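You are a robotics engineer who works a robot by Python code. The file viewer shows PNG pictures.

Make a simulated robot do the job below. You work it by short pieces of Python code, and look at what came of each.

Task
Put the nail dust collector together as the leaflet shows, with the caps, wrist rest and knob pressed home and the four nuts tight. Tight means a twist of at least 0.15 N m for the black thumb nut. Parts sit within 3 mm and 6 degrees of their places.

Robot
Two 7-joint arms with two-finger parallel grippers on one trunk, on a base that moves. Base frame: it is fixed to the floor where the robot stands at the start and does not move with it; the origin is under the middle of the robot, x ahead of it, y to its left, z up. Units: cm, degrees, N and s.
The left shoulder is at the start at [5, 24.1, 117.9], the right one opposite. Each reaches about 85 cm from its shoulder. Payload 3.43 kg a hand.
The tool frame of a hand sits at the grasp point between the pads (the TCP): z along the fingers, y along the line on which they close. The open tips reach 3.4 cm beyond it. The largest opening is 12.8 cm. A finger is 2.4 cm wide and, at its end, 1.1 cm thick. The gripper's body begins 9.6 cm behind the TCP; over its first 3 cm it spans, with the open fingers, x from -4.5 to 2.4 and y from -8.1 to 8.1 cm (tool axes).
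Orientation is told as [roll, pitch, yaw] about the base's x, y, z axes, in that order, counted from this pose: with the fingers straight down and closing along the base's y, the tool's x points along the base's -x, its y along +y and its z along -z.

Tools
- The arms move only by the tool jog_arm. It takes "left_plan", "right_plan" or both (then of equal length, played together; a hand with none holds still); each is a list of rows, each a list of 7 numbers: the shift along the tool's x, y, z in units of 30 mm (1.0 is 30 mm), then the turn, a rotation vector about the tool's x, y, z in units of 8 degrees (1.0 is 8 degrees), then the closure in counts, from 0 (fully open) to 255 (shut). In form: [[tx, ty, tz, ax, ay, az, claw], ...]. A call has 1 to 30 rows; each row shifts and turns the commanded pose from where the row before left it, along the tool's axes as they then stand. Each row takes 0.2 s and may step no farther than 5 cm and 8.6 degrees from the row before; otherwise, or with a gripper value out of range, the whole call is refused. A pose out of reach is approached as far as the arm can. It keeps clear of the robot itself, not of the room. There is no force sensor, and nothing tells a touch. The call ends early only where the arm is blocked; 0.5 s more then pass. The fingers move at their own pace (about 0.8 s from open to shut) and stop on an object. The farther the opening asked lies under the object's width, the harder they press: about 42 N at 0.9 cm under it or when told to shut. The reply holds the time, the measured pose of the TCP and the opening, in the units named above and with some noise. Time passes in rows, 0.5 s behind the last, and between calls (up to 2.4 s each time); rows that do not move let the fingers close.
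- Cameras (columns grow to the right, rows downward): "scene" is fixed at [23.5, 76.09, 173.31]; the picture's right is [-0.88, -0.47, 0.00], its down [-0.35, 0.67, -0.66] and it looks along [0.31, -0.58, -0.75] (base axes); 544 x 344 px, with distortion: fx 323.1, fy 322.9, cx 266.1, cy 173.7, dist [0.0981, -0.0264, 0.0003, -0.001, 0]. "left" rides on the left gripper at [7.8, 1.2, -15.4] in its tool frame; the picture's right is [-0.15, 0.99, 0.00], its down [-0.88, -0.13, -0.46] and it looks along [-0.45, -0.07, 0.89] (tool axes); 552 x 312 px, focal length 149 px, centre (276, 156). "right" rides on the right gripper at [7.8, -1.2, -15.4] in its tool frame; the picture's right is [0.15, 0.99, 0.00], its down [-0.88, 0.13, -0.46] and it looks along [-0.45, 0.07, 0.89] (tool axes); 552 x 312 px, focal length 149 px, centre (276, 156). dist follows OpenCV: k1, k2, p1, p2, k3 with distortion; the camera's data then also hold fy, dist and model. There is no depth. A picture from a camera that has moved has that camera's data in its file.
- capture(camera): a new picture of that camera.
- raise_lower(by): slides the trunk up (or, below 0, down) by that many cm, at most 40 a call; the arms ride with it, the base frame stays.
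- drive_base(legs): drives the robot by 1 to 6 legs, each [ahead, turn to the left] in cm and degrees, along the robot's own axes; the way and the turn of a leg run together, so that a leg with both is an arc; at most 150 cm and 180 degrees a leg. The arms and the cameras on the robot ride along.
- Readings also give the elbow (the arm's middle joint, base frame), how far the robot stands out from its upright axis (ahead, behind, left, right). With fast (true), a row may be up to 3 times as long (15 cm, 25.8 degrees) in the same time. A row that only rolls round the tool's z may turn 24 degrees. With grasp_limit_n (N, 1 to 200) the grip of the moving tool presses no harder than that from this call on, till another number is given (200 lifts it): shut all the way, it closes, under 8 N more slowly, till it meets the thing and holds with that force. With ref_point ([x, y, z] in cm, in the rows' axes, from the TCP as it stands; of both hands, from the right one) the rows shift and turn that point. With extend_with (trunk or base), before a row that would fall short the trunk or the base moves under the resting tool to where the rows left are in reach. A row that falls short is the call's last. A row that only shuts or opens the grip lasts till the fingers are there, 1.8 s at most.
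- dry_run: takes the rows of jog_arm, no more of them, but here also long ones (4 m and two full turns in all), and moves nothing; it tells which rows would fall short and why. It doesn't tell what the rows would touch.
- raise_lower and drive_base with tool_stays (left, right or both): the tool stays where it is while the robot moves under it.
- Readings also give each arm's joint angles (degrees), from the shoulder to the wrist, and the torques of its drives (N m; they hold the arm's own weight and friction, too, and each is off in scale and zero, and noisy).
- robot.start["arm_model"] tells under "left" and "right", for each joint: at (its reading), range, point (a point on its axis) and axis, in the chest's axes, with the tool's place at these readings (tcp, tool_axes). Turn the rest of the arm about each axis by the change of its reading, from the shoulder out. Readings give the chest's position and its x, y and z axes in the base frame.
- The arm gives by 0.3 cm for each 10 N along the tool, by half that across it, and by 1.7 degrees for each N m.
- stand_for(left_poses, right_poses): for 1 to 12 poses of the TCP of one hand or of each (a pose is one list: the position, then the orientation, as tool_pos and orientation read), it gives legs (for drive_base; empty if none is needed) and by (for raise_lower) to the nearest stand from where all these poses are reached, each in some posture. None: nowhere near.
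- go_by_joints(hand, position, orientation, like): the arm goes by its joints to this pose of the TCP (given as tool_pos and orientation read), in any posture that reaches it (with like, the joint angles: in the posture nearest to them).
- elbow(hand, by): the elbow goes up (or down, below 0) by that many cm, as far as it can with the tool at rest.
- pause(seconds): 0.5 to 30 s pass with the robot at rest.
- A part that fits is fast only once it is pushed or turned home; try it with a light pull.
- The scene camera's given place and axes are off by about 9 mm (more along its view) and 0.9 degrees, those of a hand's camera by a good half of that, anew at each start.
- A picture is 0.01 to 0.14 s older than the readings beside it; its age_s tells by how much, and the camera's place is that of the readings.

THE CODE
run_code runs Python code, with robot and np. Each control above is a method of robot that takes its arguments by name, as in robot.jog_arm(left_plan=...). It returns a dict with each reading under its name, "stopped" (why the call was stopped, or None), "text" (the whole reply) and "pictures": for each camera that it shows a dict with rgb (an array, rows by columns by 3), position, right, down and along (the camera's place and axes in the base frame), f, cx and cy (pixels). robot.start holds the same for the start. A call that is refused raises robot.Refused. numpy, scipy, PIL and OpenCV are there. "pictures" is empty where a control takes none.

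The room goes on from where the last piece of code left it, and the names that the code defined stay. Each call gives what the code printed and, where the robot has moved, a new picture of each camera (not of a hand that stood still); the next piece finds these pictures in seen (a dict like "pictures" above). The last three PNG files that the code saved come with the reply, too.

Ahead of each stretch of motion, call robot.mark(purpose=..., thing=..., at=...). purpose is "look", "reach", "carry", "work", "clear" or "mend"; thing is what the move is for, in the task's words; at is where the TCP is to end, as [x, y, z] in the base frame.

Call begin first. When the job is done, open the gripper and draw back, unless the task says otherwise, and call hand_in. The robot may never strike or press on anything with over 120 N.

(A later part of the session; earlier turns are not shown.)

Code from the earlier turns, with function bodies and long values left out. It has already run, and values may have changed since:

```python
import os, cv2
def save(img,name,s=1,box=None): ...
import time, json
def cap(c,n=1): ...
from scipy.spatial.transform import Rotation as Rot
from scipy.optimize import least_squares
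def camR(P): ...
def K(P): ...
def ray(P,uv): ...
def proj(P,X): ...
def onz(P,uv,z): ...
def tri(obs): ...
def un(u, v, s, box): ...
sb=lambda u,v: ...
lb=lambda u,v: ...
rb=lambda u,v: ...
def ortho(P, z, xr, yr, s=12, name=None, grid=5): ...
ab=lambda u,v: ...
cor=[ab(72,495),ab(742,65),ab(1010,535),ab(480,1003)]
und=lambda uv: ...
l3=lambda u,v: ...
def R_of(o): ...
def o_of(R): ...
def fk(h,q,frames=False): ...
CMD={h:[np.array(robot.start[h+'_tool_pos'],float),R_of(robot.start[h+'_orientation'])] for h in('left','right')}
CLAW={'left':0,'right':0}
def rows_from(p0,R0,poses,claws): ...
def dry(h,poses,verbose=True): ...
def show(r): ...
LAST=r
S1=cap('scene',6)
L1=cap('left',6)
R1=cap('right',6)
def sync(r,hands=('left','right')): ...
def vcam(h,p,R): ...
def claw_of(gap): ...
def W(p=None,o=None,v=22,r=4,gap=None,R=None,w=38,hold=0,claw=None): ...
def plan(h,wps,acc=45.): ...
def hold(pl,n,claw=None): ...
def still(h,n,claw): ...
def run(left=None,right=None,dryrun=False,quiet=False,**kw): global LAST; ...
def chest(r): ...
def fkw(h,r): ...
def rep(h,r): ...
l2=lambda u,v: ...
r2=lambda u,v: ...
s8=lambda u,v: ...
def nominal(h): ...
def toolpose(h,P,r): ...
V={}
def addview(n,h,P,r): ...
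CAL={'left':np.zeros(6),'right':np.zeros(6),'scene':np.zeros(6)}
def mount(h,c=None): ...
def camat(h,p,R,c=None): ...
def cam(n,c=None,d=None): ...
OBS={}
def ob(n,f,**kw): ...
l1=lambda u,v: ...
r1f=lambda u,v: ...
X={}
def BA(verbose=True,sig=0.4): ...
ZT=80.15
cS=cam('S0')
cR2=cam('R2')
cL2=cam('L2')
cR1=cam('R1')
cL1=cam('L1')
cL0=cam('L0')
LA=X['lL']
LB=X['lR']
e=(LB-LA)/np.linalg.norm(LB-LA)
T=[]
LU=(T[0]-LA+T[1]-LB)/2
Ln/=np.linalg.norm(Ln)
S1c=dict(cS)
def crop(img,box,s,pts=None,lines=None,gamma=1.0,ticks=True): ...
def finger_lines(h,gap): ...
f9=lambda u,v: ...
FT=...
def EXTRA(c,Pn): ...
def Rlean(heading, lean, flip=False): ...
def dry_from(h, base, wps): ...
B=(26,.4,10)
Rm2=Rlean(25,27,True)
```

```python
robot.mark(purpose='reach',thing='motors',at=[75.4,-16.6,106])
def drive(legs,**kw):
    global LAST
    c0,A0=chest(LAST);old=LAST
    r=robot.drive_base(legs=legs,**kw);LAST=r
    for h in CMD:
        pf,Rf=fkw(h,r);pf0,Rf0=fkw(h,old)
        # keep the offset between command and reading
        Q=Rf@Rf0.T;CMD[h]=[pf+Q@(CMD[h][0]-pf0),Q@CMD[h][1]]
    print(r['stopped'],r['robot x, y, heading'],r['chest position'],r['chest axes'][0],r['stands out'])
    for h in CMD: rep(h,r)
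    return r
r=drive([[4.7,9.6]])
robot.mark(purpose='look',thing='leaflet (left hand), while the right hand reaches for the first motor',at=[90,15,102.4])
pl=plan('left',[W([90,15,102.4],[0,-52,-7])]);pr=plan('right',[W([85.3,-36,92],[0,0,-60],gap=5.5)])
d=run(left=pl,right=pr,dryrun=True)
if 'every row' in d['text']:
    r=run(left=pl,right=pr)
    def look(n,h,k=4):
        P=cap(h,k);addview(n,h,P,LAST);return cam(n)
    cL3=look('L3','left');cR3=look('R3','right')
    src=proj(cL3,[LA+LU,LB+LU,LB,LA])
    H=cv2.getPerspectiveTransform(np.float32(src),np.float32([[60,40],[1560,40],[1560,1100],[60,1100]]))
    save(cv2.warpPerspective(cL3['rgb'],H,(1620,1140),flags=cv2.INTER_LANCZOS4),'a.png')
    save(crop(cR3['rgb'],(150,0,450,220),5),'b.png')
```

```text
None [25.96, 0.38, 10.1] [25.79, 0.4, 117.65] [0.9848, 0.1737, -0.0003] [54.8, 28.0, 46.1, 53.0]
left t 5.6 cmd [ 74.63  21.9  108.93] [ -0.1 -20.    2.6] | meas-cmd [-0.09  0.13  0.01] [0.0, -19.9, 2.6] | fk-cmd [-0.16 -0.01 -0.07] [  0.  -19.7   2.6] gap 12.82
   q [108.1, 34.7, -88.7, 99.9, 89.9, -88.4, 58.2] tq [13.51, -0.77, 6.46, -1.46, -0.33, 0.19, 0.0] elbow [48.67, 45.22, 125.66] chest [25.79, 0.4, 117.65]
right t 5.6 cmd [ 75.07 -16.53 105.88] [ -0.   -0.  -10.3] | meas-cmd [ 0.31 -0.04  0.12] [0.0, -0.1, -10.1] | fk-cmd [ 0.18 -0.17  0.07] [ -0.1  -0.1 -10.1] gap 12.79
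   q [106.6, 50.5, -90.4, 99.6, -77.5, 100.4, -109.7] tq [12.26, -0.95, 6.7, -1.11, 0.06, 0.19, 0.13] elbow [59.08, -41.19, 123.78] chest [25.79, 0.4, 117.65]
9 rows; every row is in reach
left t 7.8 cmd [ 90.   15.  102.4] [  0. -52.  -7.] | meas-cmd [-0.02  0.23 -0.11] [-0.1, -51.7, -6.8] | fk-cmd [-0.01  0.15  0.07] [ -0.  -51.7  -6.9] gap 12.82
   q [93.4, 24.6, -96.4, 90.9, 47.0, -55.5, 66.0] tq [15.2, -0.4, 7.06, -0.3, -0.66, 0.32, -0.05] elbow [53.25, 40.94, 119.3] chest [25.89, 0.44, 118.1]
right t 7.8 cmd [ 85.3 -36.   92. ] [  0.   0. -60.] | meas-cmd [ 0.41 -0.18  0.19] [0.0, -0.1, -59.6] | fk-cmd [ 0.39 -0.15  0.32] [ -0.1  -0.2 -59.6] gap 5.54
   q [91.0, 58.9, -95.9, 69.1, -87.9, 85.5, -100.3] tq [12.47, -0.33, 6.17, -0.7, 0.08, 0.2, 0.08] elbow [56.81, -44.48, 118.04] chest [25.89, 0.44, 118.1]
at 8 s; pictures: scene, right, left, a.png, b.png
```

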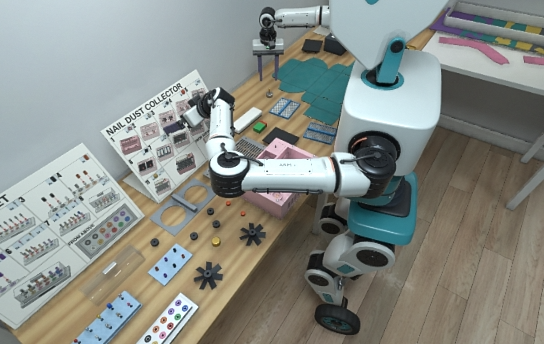

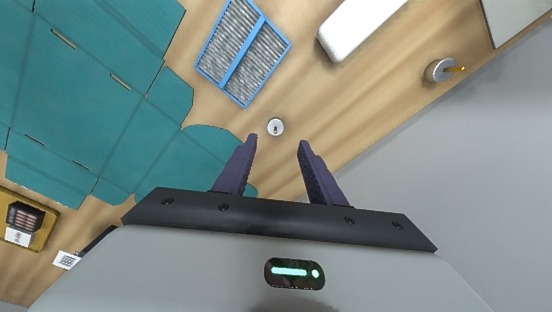

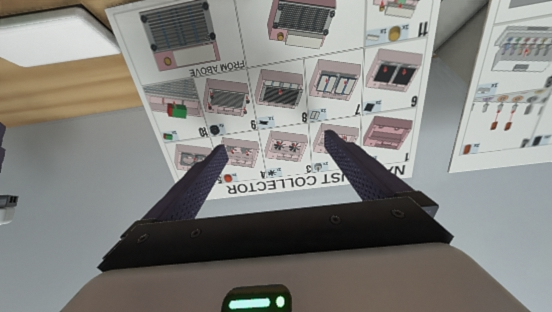

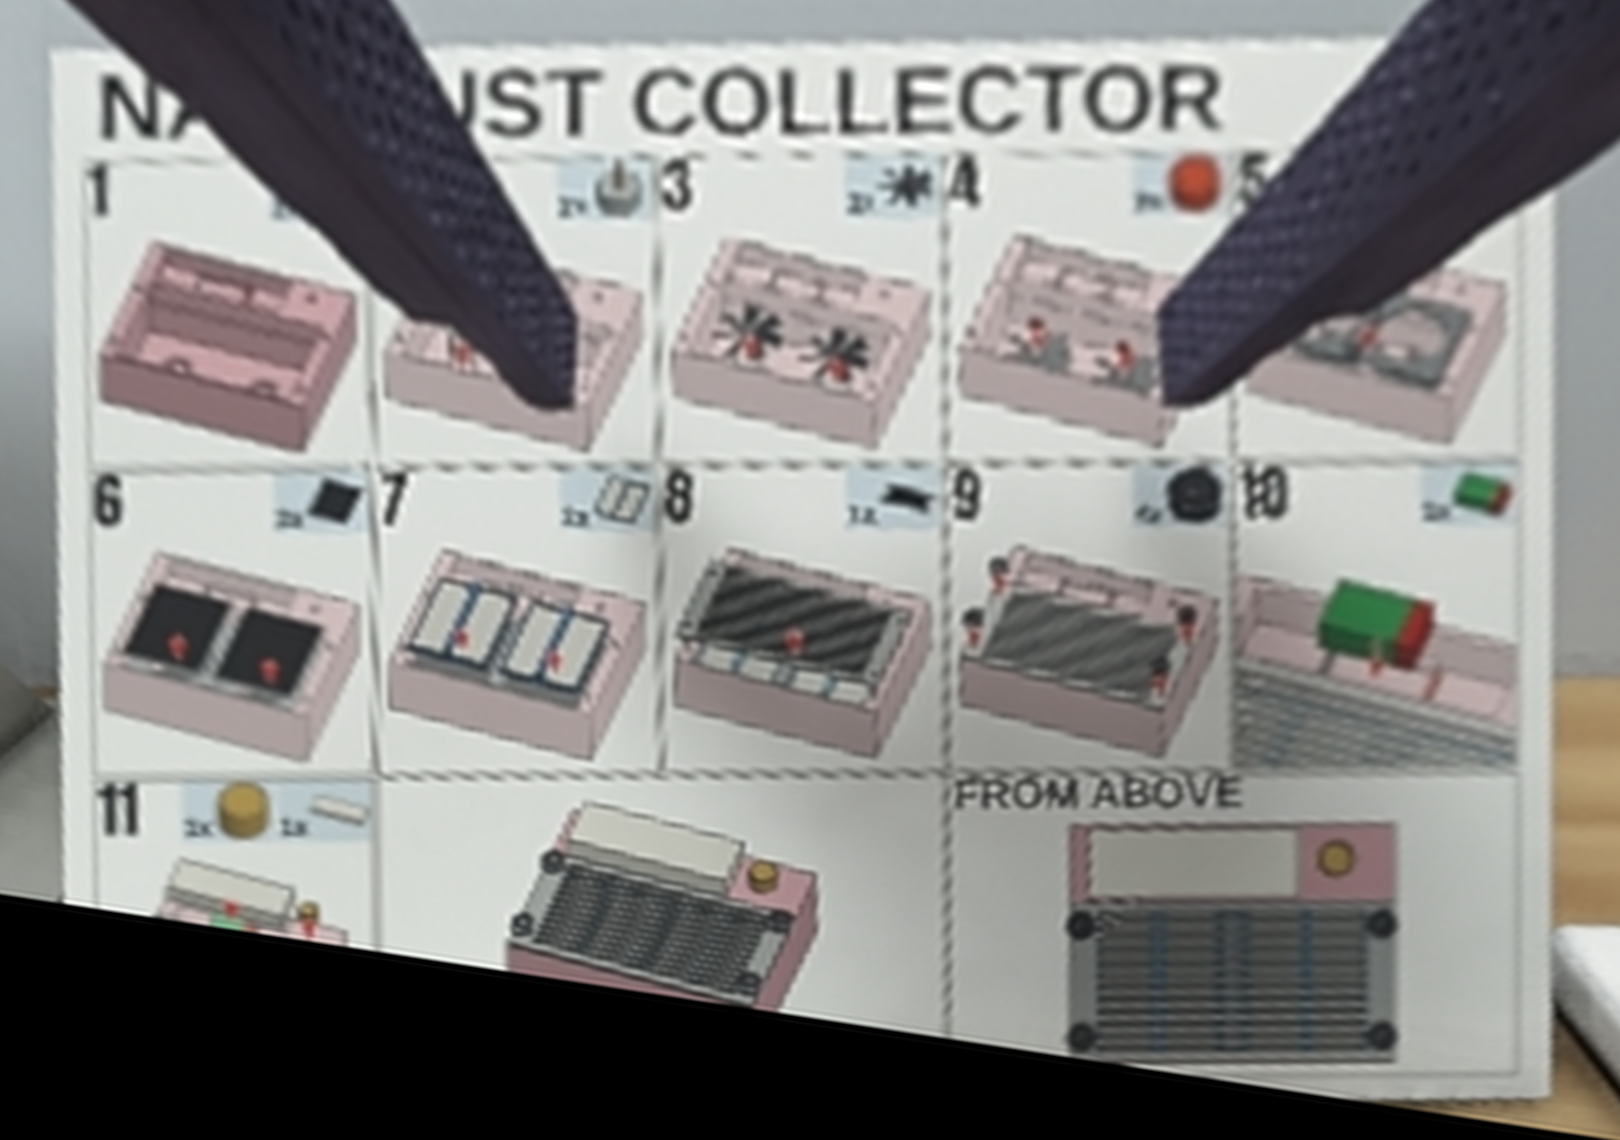

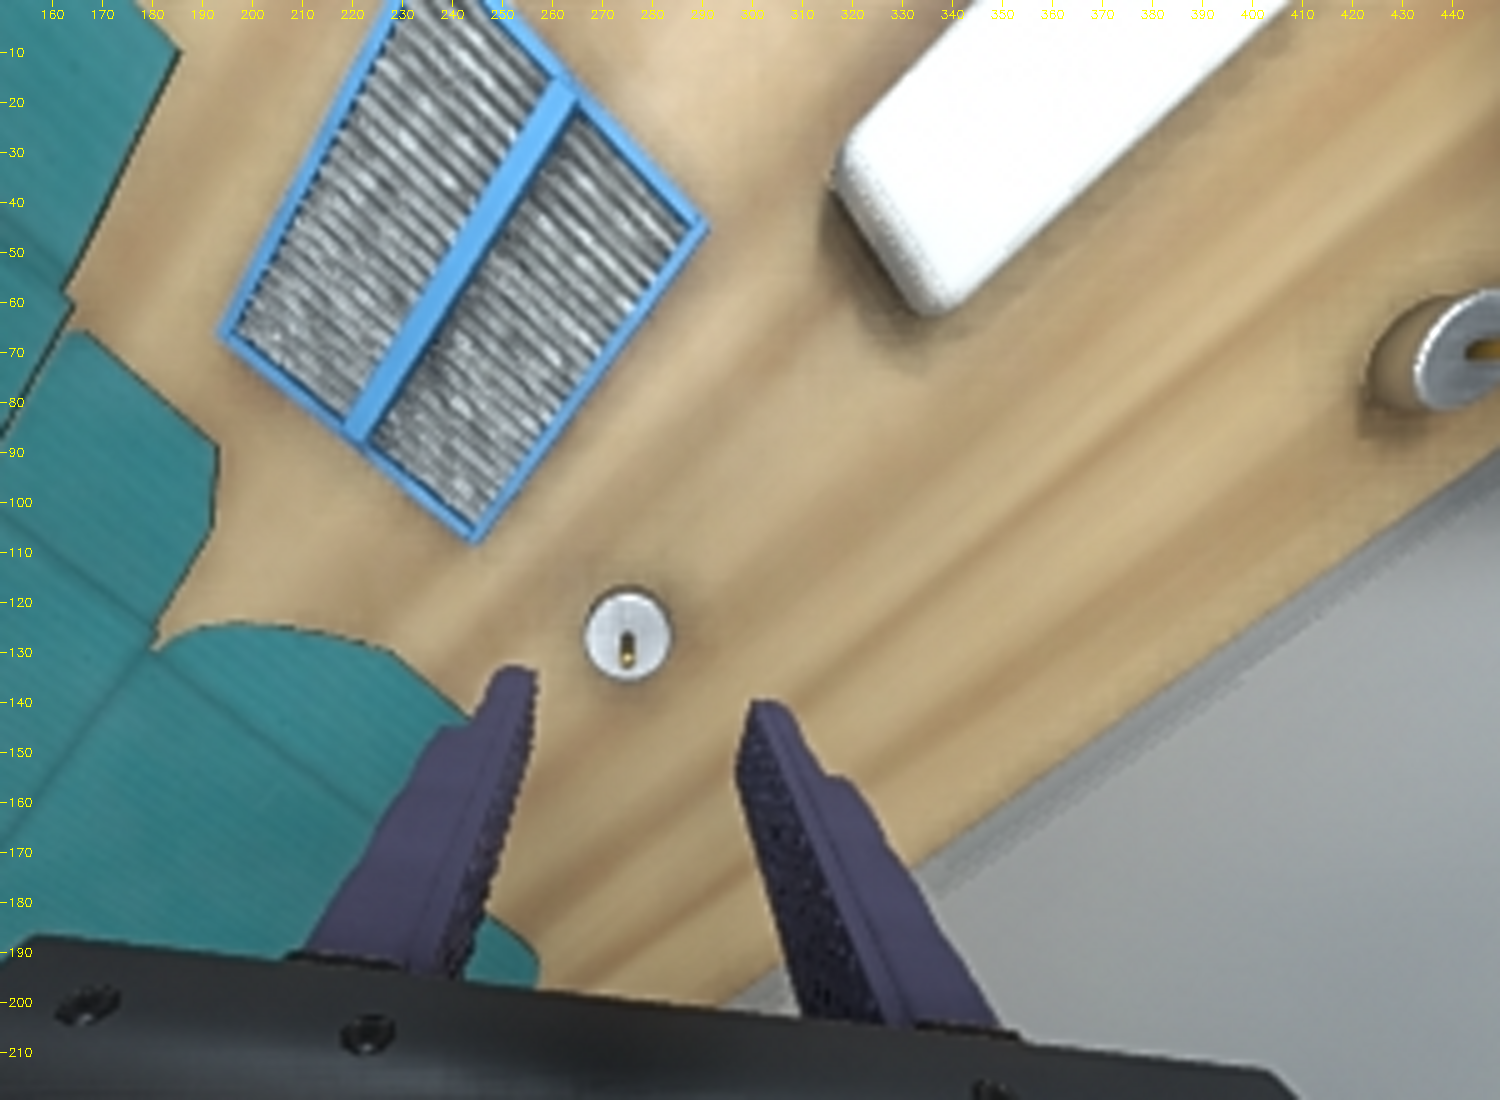

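```python
def gray(im):
    return cv2.cvtColor(im,cv2.COLOR_RGB2GRAY).astype(np.float32)
def gmask(h,gap):
    m=np.zeros((312,552),np.uint8);C=camat(h,np.zeros(3),np.eye(3))
    for s in(-1,1):
        pts=[[x,s*(gap/2+y),z] for x,y,z in[(1.4,-.2,3.6),(-1.4,-.2,3.6),(1.4,1.4,3.6),(-1.4,1.4,3.6),(1.6,2.6,0),(1.8,3.2,-9),(-1.8,-.2,-9),(-1.8,3.2,-9),(1.8,-.2,-9)]]
        cv2.fillConvexPoly(m,cv2.convexHull(proj(C,pts).astype(np.int32)),1)
    poly=np.array([[0,312],[40,285],[92,262],[125,218],[415,188],[440,195],[458,240],[530,312]])
    if h=='right': poly[:,0]=552-poly[:,0];poly[:,1]-=8
    cv2.fillPoly(m,[poly.astype(np.int32)],1);m[305:]=1
    return m
GAPV={'L0':12.8,'L1':12.8,'L2':12.8,'L3':12.8,'R0':12.8,'R1':12.8,'R2':12.8,'R3':5.5}
def patch(n,X0,e1,e2,half,res):
    C=cam(n);g=np.arange(-half,half+1e-6,res);A,Bq=np.meshgrid(g,g)
    P3=X0+A.reshape(-1,1)*e1+Bq.reshape(-1,1)*e2
    if ((P3-C['position'])@C['along']).min()<3: return None,None
    uv=proj(C,P3).reshape(A.shape+(2,)).astype(np.float32);Hh,Ww=V[n]['rgb'].shape[:2]
    if uv[...,0].min()<1 or uv[...,1].min()<1 or uv[...,0].max()>Ww-2 or uv[...,1].max()>Hh-2: return None,None
    if V[n]['h']!='scene':
        if 'mask' not in V[n]: V[n]['mask']=gmask(V[n]['h'],GAPV.get(n,12.8))
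        if cv2.remap(V[n]['mask'],uv[...,0],uv[...,1],cv2.INTER_NEAREST).any(): return None,None
    J=np.array([proj(C,X0+e1*.1)-proj(C,X0),proj(C,X0+e2*.1)-proj(C,X0)])*10
    return cv2.remap(V[n]['rgb'].astype(np.float32),uv[...,0],uv[...,1],cv2.INTER_CUBIC),np.linalg.svd(J)[1].min()
def automatch(name,X0,nrm,views,half=2.,srch=.9,minncc=.9,minres=2.):
    nrm=np.array(nrm,float);e1=np.cross(nrm,[0,1,0]);e1/=np.linalg.norm(e1);e2=np.cross(nrm,e1);res=.05
    ps={n:patch(n,X0,e1,e2,half+srch,res) for n in views};ps={n:p for n,p in ps.items() if p[0] is not None and p[1]>minres}
    if len(ps)<2: return 0
    ref=max(ps,key=lambda n:ps[n][1]);k=int(round(srch/res));out={ref:proj(cam(ref),X0)}
    for n in ps:
        if n==ref: continue
        sg=.6/ps[n][1]/res;sr=.6/ps[ref][1]/res
        a=cv2.GaussianBlur(ps[ref][0],(0,0),np.sqrt(max(sg*sg-sr*sr,0)+4));b=cv2.GaussianBlur(ps[n][0],(0,0),2)
        m=cv2.matchTemplate(b,np.ascontiguousarray(a[k:-k,k:-k]),cv2.TM_CCOEFF_NORMED);_,mx,_,(x,y)=cv2.minMaxLoc(m)
        if mx<minncc or min(x,y)<3 or max(x,y)>2*k-3: continue
        yy,xx=np.mgrid[-2:3,-2:3];c=np.linalg.lstsq(np.stack([xx**2,yy**2,xx*yy,xx,yy,xx*0+1],-1).reshape(-1,6),m[y-2:y+3,x-2:x+3].ravel(),rcond=None)[0]
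        Hs=np.array([[2*c[0],c[2]],[c[2],2*c[1]]]);ev=np.linalg.eigvalsh(Hs)
        if ev.max()>-1e-4 or ev.min()/ev.max()>6: continue
        d=-np.linalg.solve(Hs,c[3:5]);out[n]=proj(cam(n),X0+(x+d[0]-k)*res*e1+(y+d[1]-k)*res*e2)
    if len(out)>1: OBS[name]=out
    return len(out)
r3=lambda u,v:un(u,v,5,(150,0))
ob('R3',r3,f2NR=(218,333),f2FR=(474,546),f2FL=(711,228),m1=(627,637),m1t=(627,659),tF=(183,50))
cS=cam('S0');LA=X['lL'];LB=X['lR'];e=(LB-LA)/np.linalg.norm(LB-LA);T=[]
for c,p in((cor[0],LA),(cor[1],LB)):
    d=ray(cS,c);t=((p-cS['position'])@e)/(d@e);T.append(cS['position']+t*d)
LU=(T[0]-LA+T[1]-LB)/2;Ln=np.cross(LB-LA,LU);Ln/=np.linalg.norm(Ln)
def matchall():
    cnt=[]
    for i,a in enumerate(np.linspace(.09,.91,7)):
        for j,b in enumerate(np.linspace(.12,.92,5)):
            cnt.append(automatch('lf%d%d'%(i,j),LA+a*(LB-LA)+b*LU,Ln,['S0','L2','L3','R2'],half=2.2,minncc=.85,minres=1.5))
    print(cnt);cnt=[]
    cR=cam('R3')
    for i,p in enumerate([r3(183,50),r3(75,305),r3(217,447),r3(155,648),r3(395,655),(150,62),(58,33),(118,78),(8,150),(75,208),(95,193)]):
        cnt.append(automatch('tl%d'%i,onz(cR,p,79.85),[0,0,1.],['S0','L1','L2','R1','R2','R3'],half=2.,minncc=.93,minres=1.5))
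    print(cnt)
matchall();t=time.time();BA(False);print(time.time()-t)
for k in('hFR','hFL','hBL','hBR','m1','m1t','bNR','tN','tF','lR','lL','f2NR','f2FR','f2FL'):print(k,X[k])
print([X[k] for k in X if k.startswith('tl')])
save(np.hstack([crop(V['R3']['rgb'],(255,107,295,147),20),crop(V['R3']['rgb'],(420,50,470,90),20)]),'a.png')
```

```text
[2, 3, 2, 0, 0, 2, 3, 3, 0, 0, 1, 3, 3, 2, 0, 3, 4, 4, 3, 2, 3, 4, 3, 2, 2, 1, 3, 3, 0, 0, 2, 1, 3, 0, 0]
[3, 3, 3, 1, 0, 1, 1, 1, 2, 3, 2]
left [-0.15  0.11  0.92 -0.12 -0.42 -0.31] +- [0.05 0.05 0.07 0.11 0.12 0.07]
right [-0.29 -0.09  0.15  0.06  0.4   0.32] +- [0.06 0.05 0.07 0.1  0.11 0.08]
scene [-0.5   1.45 -0.32  0.77 -0.82  0.61] +- [0.32 0.28 0.38 0.15 0.19 0.1 ]
pNR [ 59.97 -14.88  81.22] {'L0': 1.4}
gFL [83.99 19.83 81.5 ] {'S0': 1.3}
rms 0.3068944507588541 cost 150.55777585267901 n 300
4.613475322723389
hFR [45.99 -1.71 87.99]
hFL [48.75 23.69 88.41]
hBL [67.81 21.62 88.45]
hBR [64.99 -3.78 88.54]
m1 [ 85.27 -36.15  81.31]
m1t [ 85.27 -36.08  84.11]
bNR [74.39 23.58 79.79]
tN [ 51.55 -29.52  79.94]
tF [ 65.43 -31.18  79.73]
lR [85.16 -4.17 80.33]
lL [89.86 37.64 80.58]
f2NR [ 69.39 -36.73  80.26]
f2FR [ 79.21 -37.11  80.57]
f2FL [ 79.72 -25.1   80.37]
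[array([ 65.61, -31.28,  79.71]), array([ 65.36, -38.94,  79.88]), array([ 70.56, -40.01,  79.88]), array([ 45.89, -74.23,  79.98]), array([ 58.94, -84.34,  80.09]), array([ 61.91, -75.64,  80.11])]
at 8 s; pictures: a.png
```

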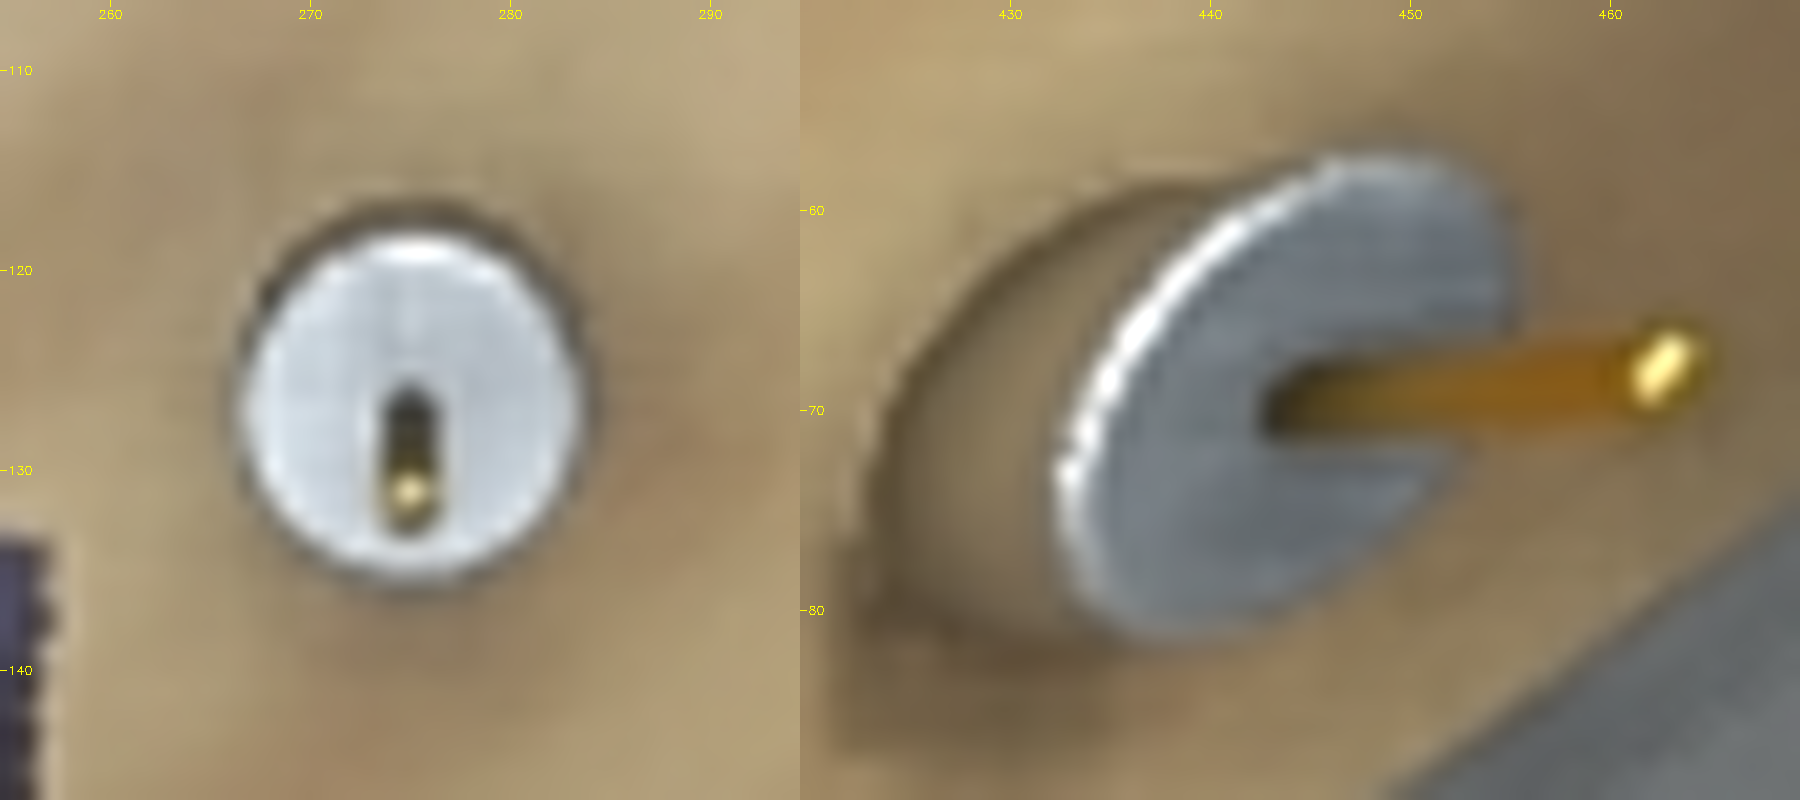

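```python
from scipy.ndimage import map_coordinates, gaussian_filter
ZT=79.7
def circ(c,r,a0=0,a1=360,n=48,e1=(1,0,0),e2=(0,1,0)):
    a=np.radians(np.linspace(a0,a1,n));return np.array(c,float)+r*(np.outer(np.cos(a),e1)+np.outer(np.sin(a),e2))
def edgepts(C,P3,srch=1.5,pol=0,ch=None,minmag=4):
    # subpixel edge points across the projected polyline P3 ; pol>0: brighter to the left-hand normal
    img=C['rgb'].astype(np.float32);uv=proj(C,P3);t=np.gradient(uv,axis=0);t/=np.linalg.norm(t,axis=1)[:,None]+1e-9;nr=np.stack([t[:,1],-t[:,0]],1)
    s=np.arange(-srch-.5,srch+.51,.1);q=uv[:,None,:]+s[None,:,None]*nr[:,None,:]
    pr=np.stack([map_coordinates(gaussian_filter(img[...,k],.5),[q[...,1],q[...,0]],order=3,mode='nearest') for k in range(3)],-1)
    g=(pr[:,10:]-pr[:,:-10]);sm=s[5:-5]
    if ch is not None: g=g@np.array(ch,float);g=g*pol if pol else np.abs(g)
    else: g=g.mean(-1)*pol if pol else np.linalg.norm(g,axis=-1)/1.73
    j=g.argmax(1);mag=g.max(1);ok=(j>0)&(j<len(sm)-1)&(mag>minmag)&(uv[:,0]>1)&(uv[:,1]>1)&(uv[:,0]<img.shape[1]-2)&(uv[:,1]<img.shape[0]-2)
    return uv+sm[j][:,None]*nr,nr,ok
def fitmodel(model,x0,prior=None,iters=(2.,1.2,1.),verbose=True):
    # model(x) -> list of (camera, 3D polyline, options)
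    x=np.array(x0,float)
    for sr in iters:
        E=[edgepts(m[0],m[1],sr,**(m[2] if len(m)>2 else {})) for m in model(x)]
        def f(z):
            o=[((proj(m[0],m[1])-e[0])*e[1]).sum(1)[e[2]] for m,e in zip(model(z),E)]
            if prior is not None: o.append((z-np.array(x0))/np.array(prior)*.3)
            return np.concatenate(o)
        s=least_squares(f,x,loss='soft_l1',f_scale=.3);x=s.x
    if verbose: print('fit',np.round(x,3).tolist(),'med res %.2f'%np.median(np.abs(s.fun)),'n',len(s.fun))
    return x
def ov(C,polys,s=12,m=8,gamma=1.,box=None,extra=None):
    L=[proj(C,p) for p in polys];u=np.vstack(L)
    if box is None: box=(max(0,int(u[:,0].min())-m),max(0,int(u[:,1].min())-m),min(C['rgb'].shape[1],int(u[:,0].max())+m),min(C['rgb'].shape[0],int(u[:,1].max())+m))
    return crop(C['rgb'],box,s,lines=L+[(proj(C,p),(255,0,255)) for p in (extra or [])],gamma=gamma)
def tile(ims,name,cols=None):
    cols=cols or len(ims);rows=[]
    for i in range(0,len(ims),cols):
        H=max(a.shape[0] for a in ims[i:i+cols]);rows.append(np.hstack([np.pad(a,((0,H-a.shape[0]),(0,4),(0,0))) for a in ims[i:i+cols]]))
    Wd=max(a.shape[1] for a in rows);save(np.vstack([np.pad(a,((0,4),(0,Wd-a.shape[1]),(0,0))) for a in rows]),name)
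cR3=cam('R3');cR2=cam('R2');cL1=cam('L1');cR1=cam('R1');cL2=cam('L2');cS=cam('S0')
print('m2',tri([(cR3,(444.0,69.5)),(cR2,r2(541,994))]),tri([(cR3,(463.5,67.7)),(cR2,r2(557,1027))]))
m2=onz(cR3,(444.0,69.5),81.3);print(m2)
mm=lambda x:[(cR3,circ([x[0],x[1],ZT+x[5]],x[4]),dict(ch=(-1,0,1))),(cR3,circ([x[2],x[3],ZT+x[5]],x[4]),dict(ch=(-1,0,1))),(cR3,circ([x[2],x[3],ZT+.05],x[4],200,300,20))]
xm=fitmodel(mm,[85.27,-36.15,m2[0],m2[1],1.5,1.6],prior=[1,1,1,1,.3,.3])
def motor(x,y,z0,r=xm[4],h=xm[5],H=4.4): return [circ([x,y,z0+h],r),circ([x,y,z0],r),circ([x,y,z0+H],.25),np.array([[x,y,z0+h],[x,y,z0+H]])]
sR=tri([(cL1,l1(908,325)),(cR1,r1f(1573,558)),(cS,sb(921,520))]);sL=tri([(cL1,l1(1178,317)),(cS,sb(825,637)),(cR2,r2(1199,50))]);print(sR,sL)
tile([ov(cR3,motor(xm[0],xm[1],ZT),16),ov(cR3,motor(xm[2],xm[3],ZT),16),crop(cR2['rgb'],(395,0,480,35),16),crop(cL1['rgb'],(228,92,290,120),16)],'a.png',2)
```

```text
m2 (array([ 99.7 , -13.27,  81.35]), [array([-1., -0.]), array([0.2, 0.3])]) (array([ 99.68, -13.23,  84.24]), [array([1.2, 0. ]), array([-0.2, -0.3])])
[ 99.86 -13.14  81.3 ]
fit [85.279, -36.143, 99.788, -13.24, 1.599, 1.678] med res 0.10 n 114
(array([53.29,  4.82, 80.74]), [array([-0.2, -0.1]), array([ 0.1, -0.2]), array([-0.3, -0. ])]) (array([54.45, 15.71, 80.66]), [array([-0.4, -0.2]), array([-0.4,  0.1]), array([ 0.4, -0.5])])
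at 8 s; pictures: none, as the robot has not moved
```

View /workdir/runs/start0/a.png

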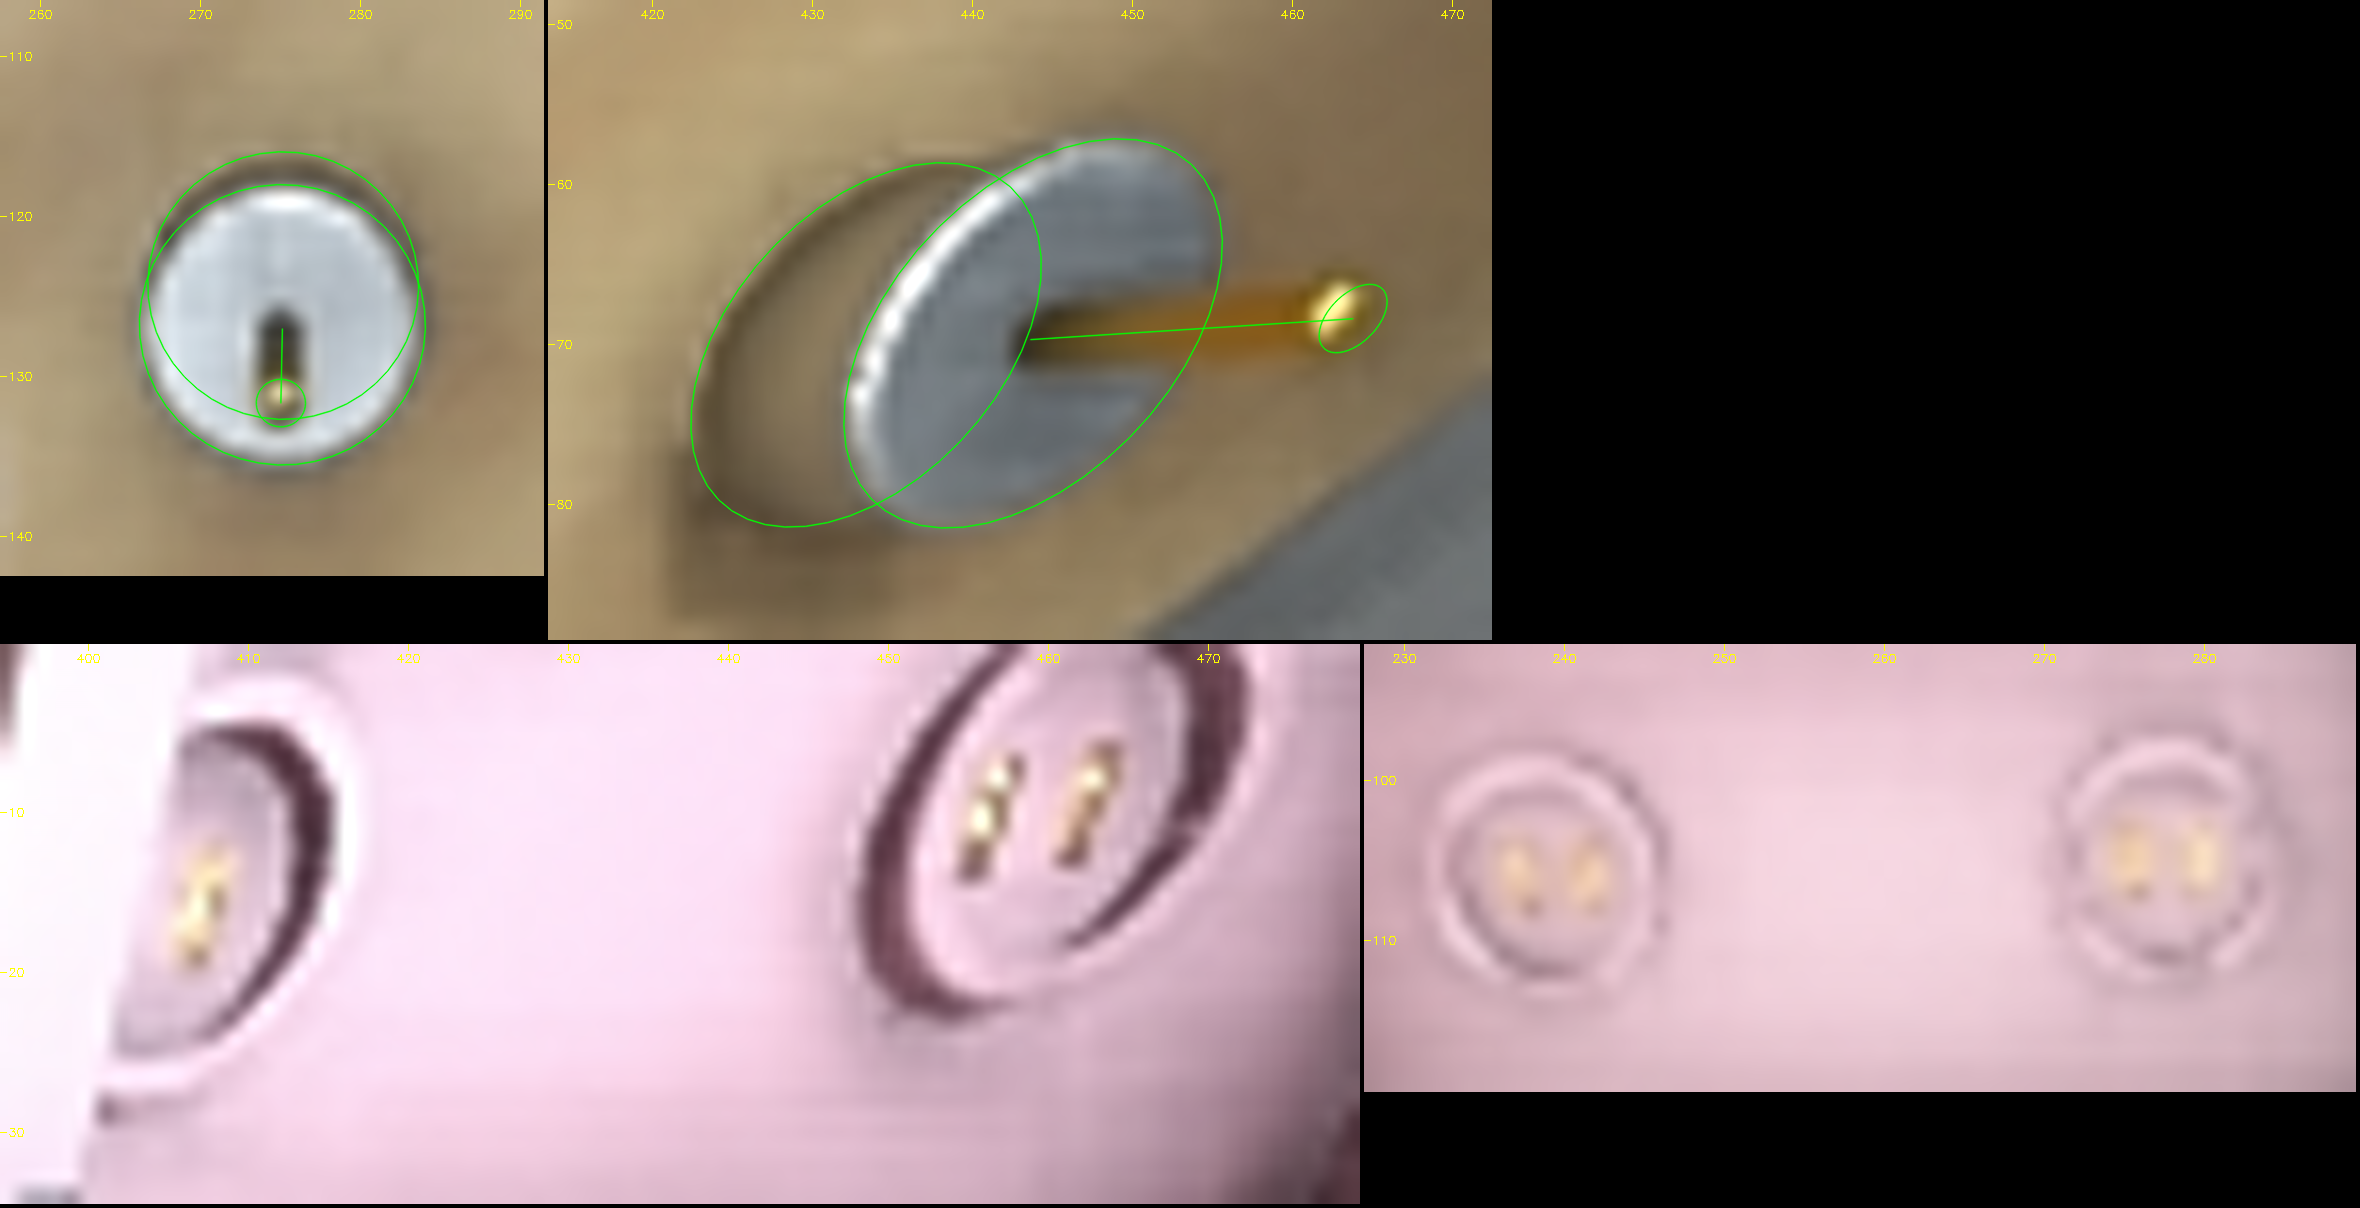

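```python
_save=save
def save(img,name,s=1,box=None):
    if box is None and s==1 and max(img.shape[:2])>1800:
        f=1800/max(img.shape[:2]);img=cv2.resize(img,None,fx=f,fy=f,interpolation=cv2.INTER_AREA)
    _save(img,name,s,box)
def vpose(n):
    v=V[n];return v['pose'][0]+v['d'][:3],Rot.from_rotvec(np.radians(v['d'][3:])).as_matrix()@v['pose'][1]
NV={'left':3,'right':3,'scene':2}
def look(h,k=4,sync=True):
    NV[h]+=1;n=h[0].upper()+str(NV[h]);P=cap(h,k);addview(n,h,P,LAST)
    if h!='scene':
        GAPV[n]=LAST[h+'_finger_gap']
        if sync: CMD[h]=list(vpose(n))
    C=cam(n);C['name']=n;print('view',n);return C
CMD['right']=list(vpose('R3'));CMD['left']=list(vpose('L3'))
fA=tri([(cS,sb(674,851)),(cL1,(339.5,97.3))]);fB=tri([(cS,sb(406,1099)),(cL1,(402.5,104))]);print(fA,fB);fA=fA[0];fB=fB[0]
print(proj(camat('right',np.zeros(3),np.eye(3)),[[1.15,-2.77,3.4],[1.15,2.77,3.4],[-1.15,2.77,3.4]]))
M1=np.array([xm[0],xm[1]]);M2=np.array([xm[2],xm[3]])
robot.mark(purpose='reach',thing='first motor (the left hand goes over the first fan)',at=[M1[0],M1[1],84.0])
pl=plan('left',[W([74,24,104],[0,-25,-35],r=8),W([fA[0],fA[1],93],[0,0,-80],gap=5)])
pr=plan('right',[W([M1[0],M1[1],88],[0,0,-60],v=10,r=1),W([M1[0],M1[1],84.0],v=6)])
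d=run(left=pl,right=pr,dryrun=True)
if 'every row' in d['text']:
    r=run(left=pl,right=pr);cR=look('right');cL=look('left')
    tile([ov(cR,motor(M1[0],M1[1],ZT),10,m=25),crop(cL['rgb'],(225,75,330,180),9)],'a.png')
```

```text
(array([54.66, 32.78, 81.56]), [array([-0.1, -0. ]), array([-0. , -0.1])]) (array([59.16, 50.71, 81.24]), [array([0.6, 0.3]), array([0.1, 0.8])])
[[257.68 133.31]
 [299.37 138.99]
 [295.89 154.41]]
14 rows; every row is in reach
left t 11.1 cmd [54.66 32.78 93.  ] [  0.   0. -80.] | meas-cmd [ 0.02 -0.02 -0.08] [0.3, 0.0, -80.2] | fk-cmd [ 0.03  0.08 -0.08] [  0.4   0.  -80.2] gap 5.02
   q [98.4, 68.6, -102.4, 130.9, 89.0, -84.4, -28.2] tq [9.07, -1.43, 5.16, 0.0, 0.09, -0.17, 0.03] elbow [34.63, 54.9, 119.37] chest [25.9, 0.51, 117.9]
right t 11.1 cmd [ 85.28 -36.14  84.  ] [  0.   0. -60.] | meas-cmd [ 0.   -0.02 -0.06] [-0.1, -0.2, -60.1] | fk-cmd [ 0.03 -0.03 -0.08] [ -0.   -0.1 -60.1] gap 5.54
   q [83.4, 57.3, -99.8, 66.7, -87.3, 74.5, -100.5] tq [13.08, 1.67, 5.87, -0.16, -0.04, 0.12, 0.09] elbow [57.36, -43.96, 115.46] chest [25.9, 0.51, 117.9]
view R4
view L4
at 11 s; pictures: scene, right, left, a.png
```

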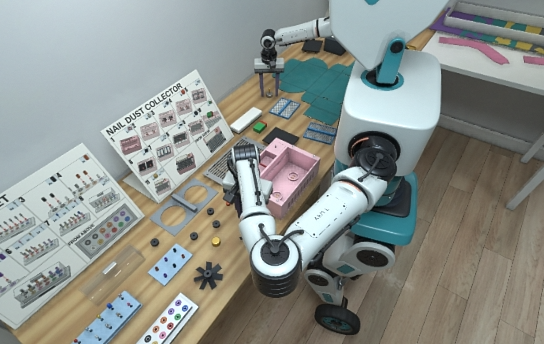

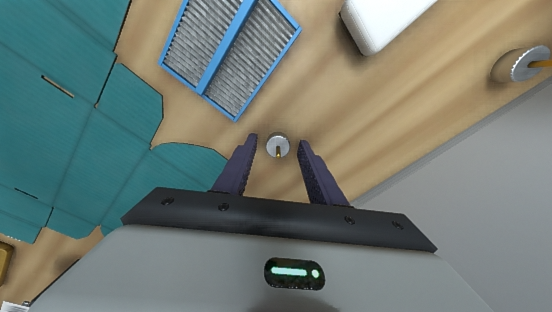

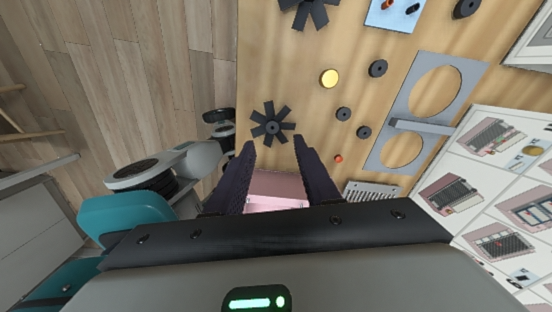

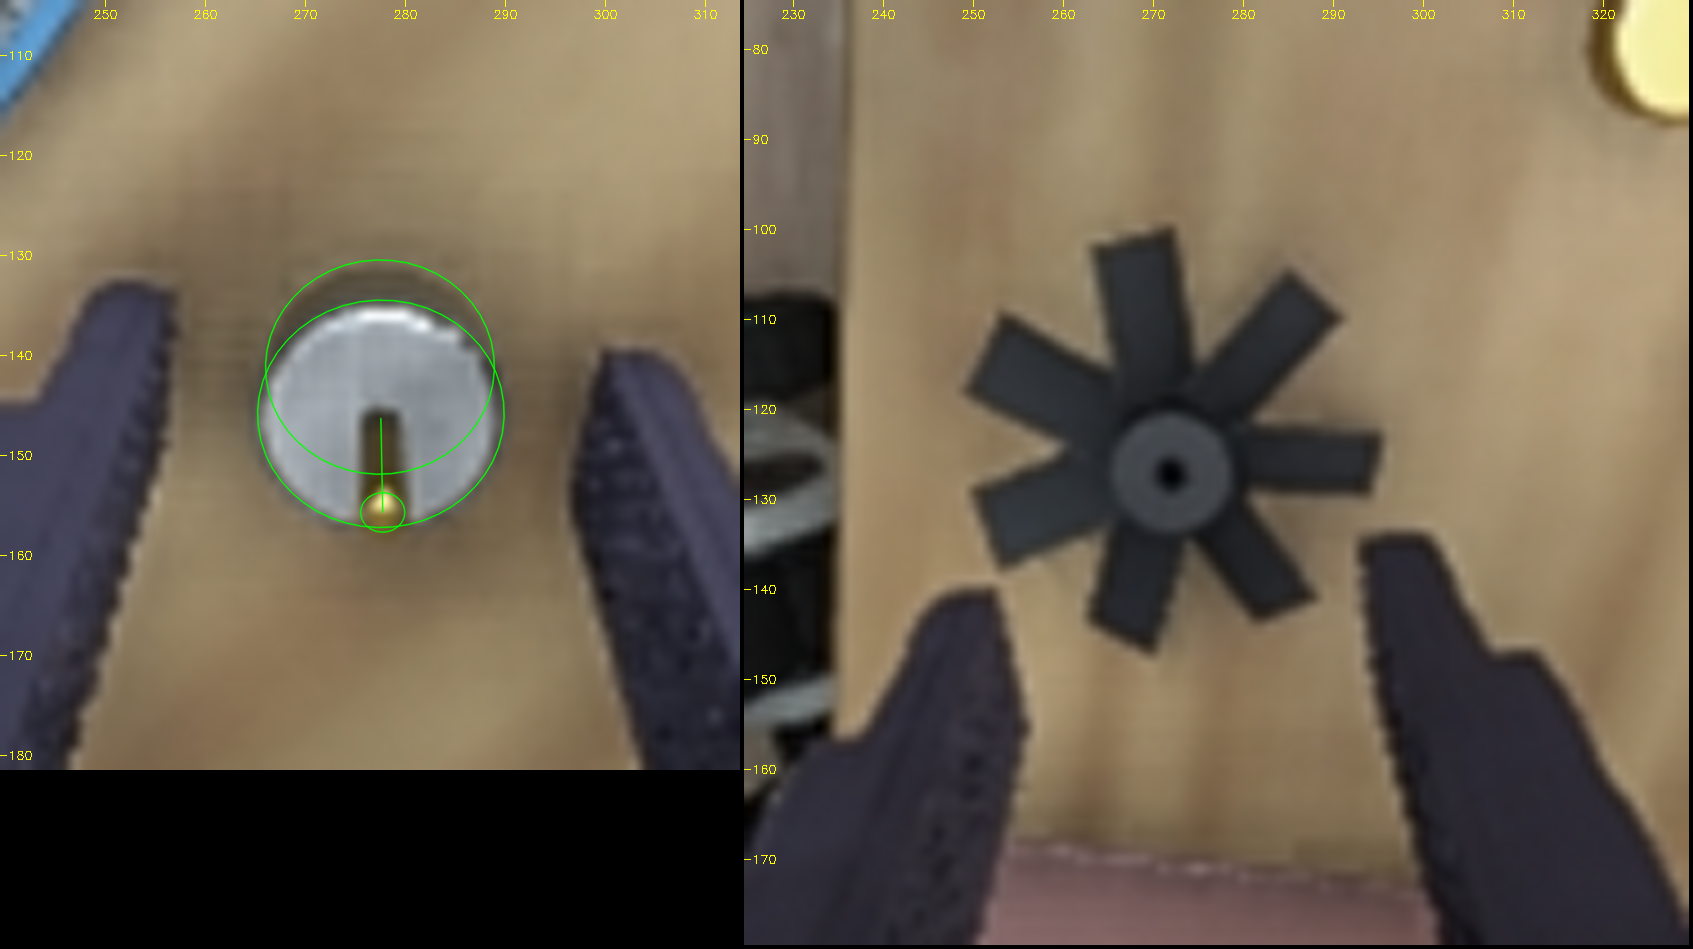

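```python
cR4=cam('R4')
mm=lambda x:[(c,circ([x[0],x[1],x[2]],x[3]),dict(ch=(-1,0,1))) for c in (cR3,cR4)]+[(c,circ([x[4],x[5],x[2]],x[3]),dict(ch=(-1,0,1))) for c in (cR3,cR4,cR2)]
xq=fitmodel(mm,[M1[0],M1[1],81.38,1.58,M2[0],M2[1]],iters=(3,1.5,1))
for i,p in enumerate([(128,0),(116,62),(163,96),(150,147),(96,105),(57,85),(42,76),(74,97),(228,160),(28,192),(72,228)]):
    k=automatch('tm%d'%i,onz(cR4,p,79.85),[0,0,1.],['R2','R3','R4'],half=1.2,srch=.6,minncc=.93,minres=1.5)
    if k>1: print(i,k,tri([(cam(n),uv) for n,uv in OBS['tm%d'%i].items()]))
tile([ov(cR4,motor(xq[0],xq[1],xq[2]-1.6,xq[3],1.6),14),ov(cR4,motor(xq[4],xq[5],xq[2]-1.6,xq[3],1.6),10)],'a.png')
```

```text
fit [85.272, -36.148, 81.447, 1.598, 99.734, -13.291] med res 0.11 n 232
1 2 (array([ 65.31, -39.77,  79.76]), [array([0. , 0.1]), array([-0. , -0.1])])
2 2 (array([ 70.69, -40.  ,  79.87]), [array([0. , 0.1]), array([-0. , -0.1])])
at 11 s; pictures: a.png
```

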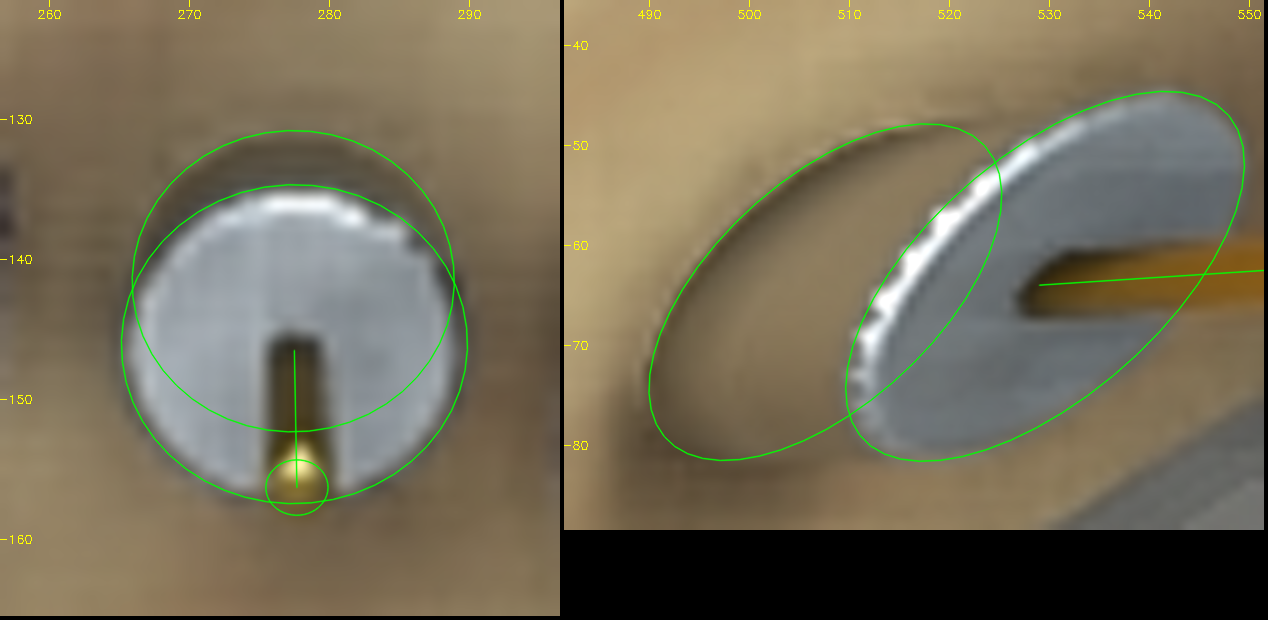

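```python
def cat(*pls):
    return sum([p[0] for p in pls],[]),sum([p[1] for p in pls],[])
def with_claw(h,c,wps,**kw):
    old=CLAW[h];CLAW[h]=c
    try: return plan(h,wps,**kw)
    finally: CLAW[h]=old
SR=sR[0].copy();SL=sL[0].copy()
robot.mark(purpose='reach',thing='first motor',at=[M1[0],M1[1],84.0])
r=run(right=still('right',2,claw_of(2.6)))
print(r['right_finger_gap'])
if 2.8<r['right_finger_gap']<3.4:
    gp,gR=CMD['right'][0].copy(),CMD['right'][1].copy()
    robot.mark(purpose='carry',thing='first motor',at=[SR[0],SR[1],85])
    pr=plan('right',[W([M1[0]-.5,M1[1]+.5,95],v=16,r=6),W([SR[0]+2,SR[1]-5,97],[0,0,-95],r=3),W([SR[0],SR[1],95.5],[0,0,-97],v=12)])
    d=run(right=pr,dryrun=True)
    if 'every row' in d['text']:
        r=run(right=pr);cR=look('right')
        save(crop(cR['rgb'],(180,10,400,200),8),'a.png')
```

```text
right t 12.0 cmd [ 85.3  -36.18  83.96] [ -0.1  -0.1 -60.1] | meas-cmd [-0.01  0.01 -0.02] [-0.1, -0.2, -60.1] | fk-cmd [ 0.02  0.01 -0.03] [ -0.   -0.1 -60.1] gap 3.1
   q [83.4, 57.3, -99.8, 66.7, -87.3, 74.5, -100.5] tq [12.5, 1.18, 5.78, -0.33, 0.0, 0.09, 0.09] elbow [57.36, -43.96, 115.46] chest [25.9, 0.52, 117.9]
3.1
18 rows; every row is in reach
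right t 16.1 cmd [53.29  4.82 95.5 ] [  0.   0. -97.] | meas-cmd [-0.23  0.12  0.14] [-0.2, 0.3, -97.2] | fk-cmd [-0.24  0.07  0.2 ] [ -0.3   0.3 -97.2] gap 3.1
   q [98.9, 13.5, -94.0, 122.7, -83.7, 83.3, 35.8] tq [10.41, 0.89, 6.38, -0.42, -0.06, -0.04, 0.13] elbow [65.64, -22.11, 122.5] chest [25.84, 0.4, 117.75]
view R5
at 16 s; pictures: scene, right, a.png
```

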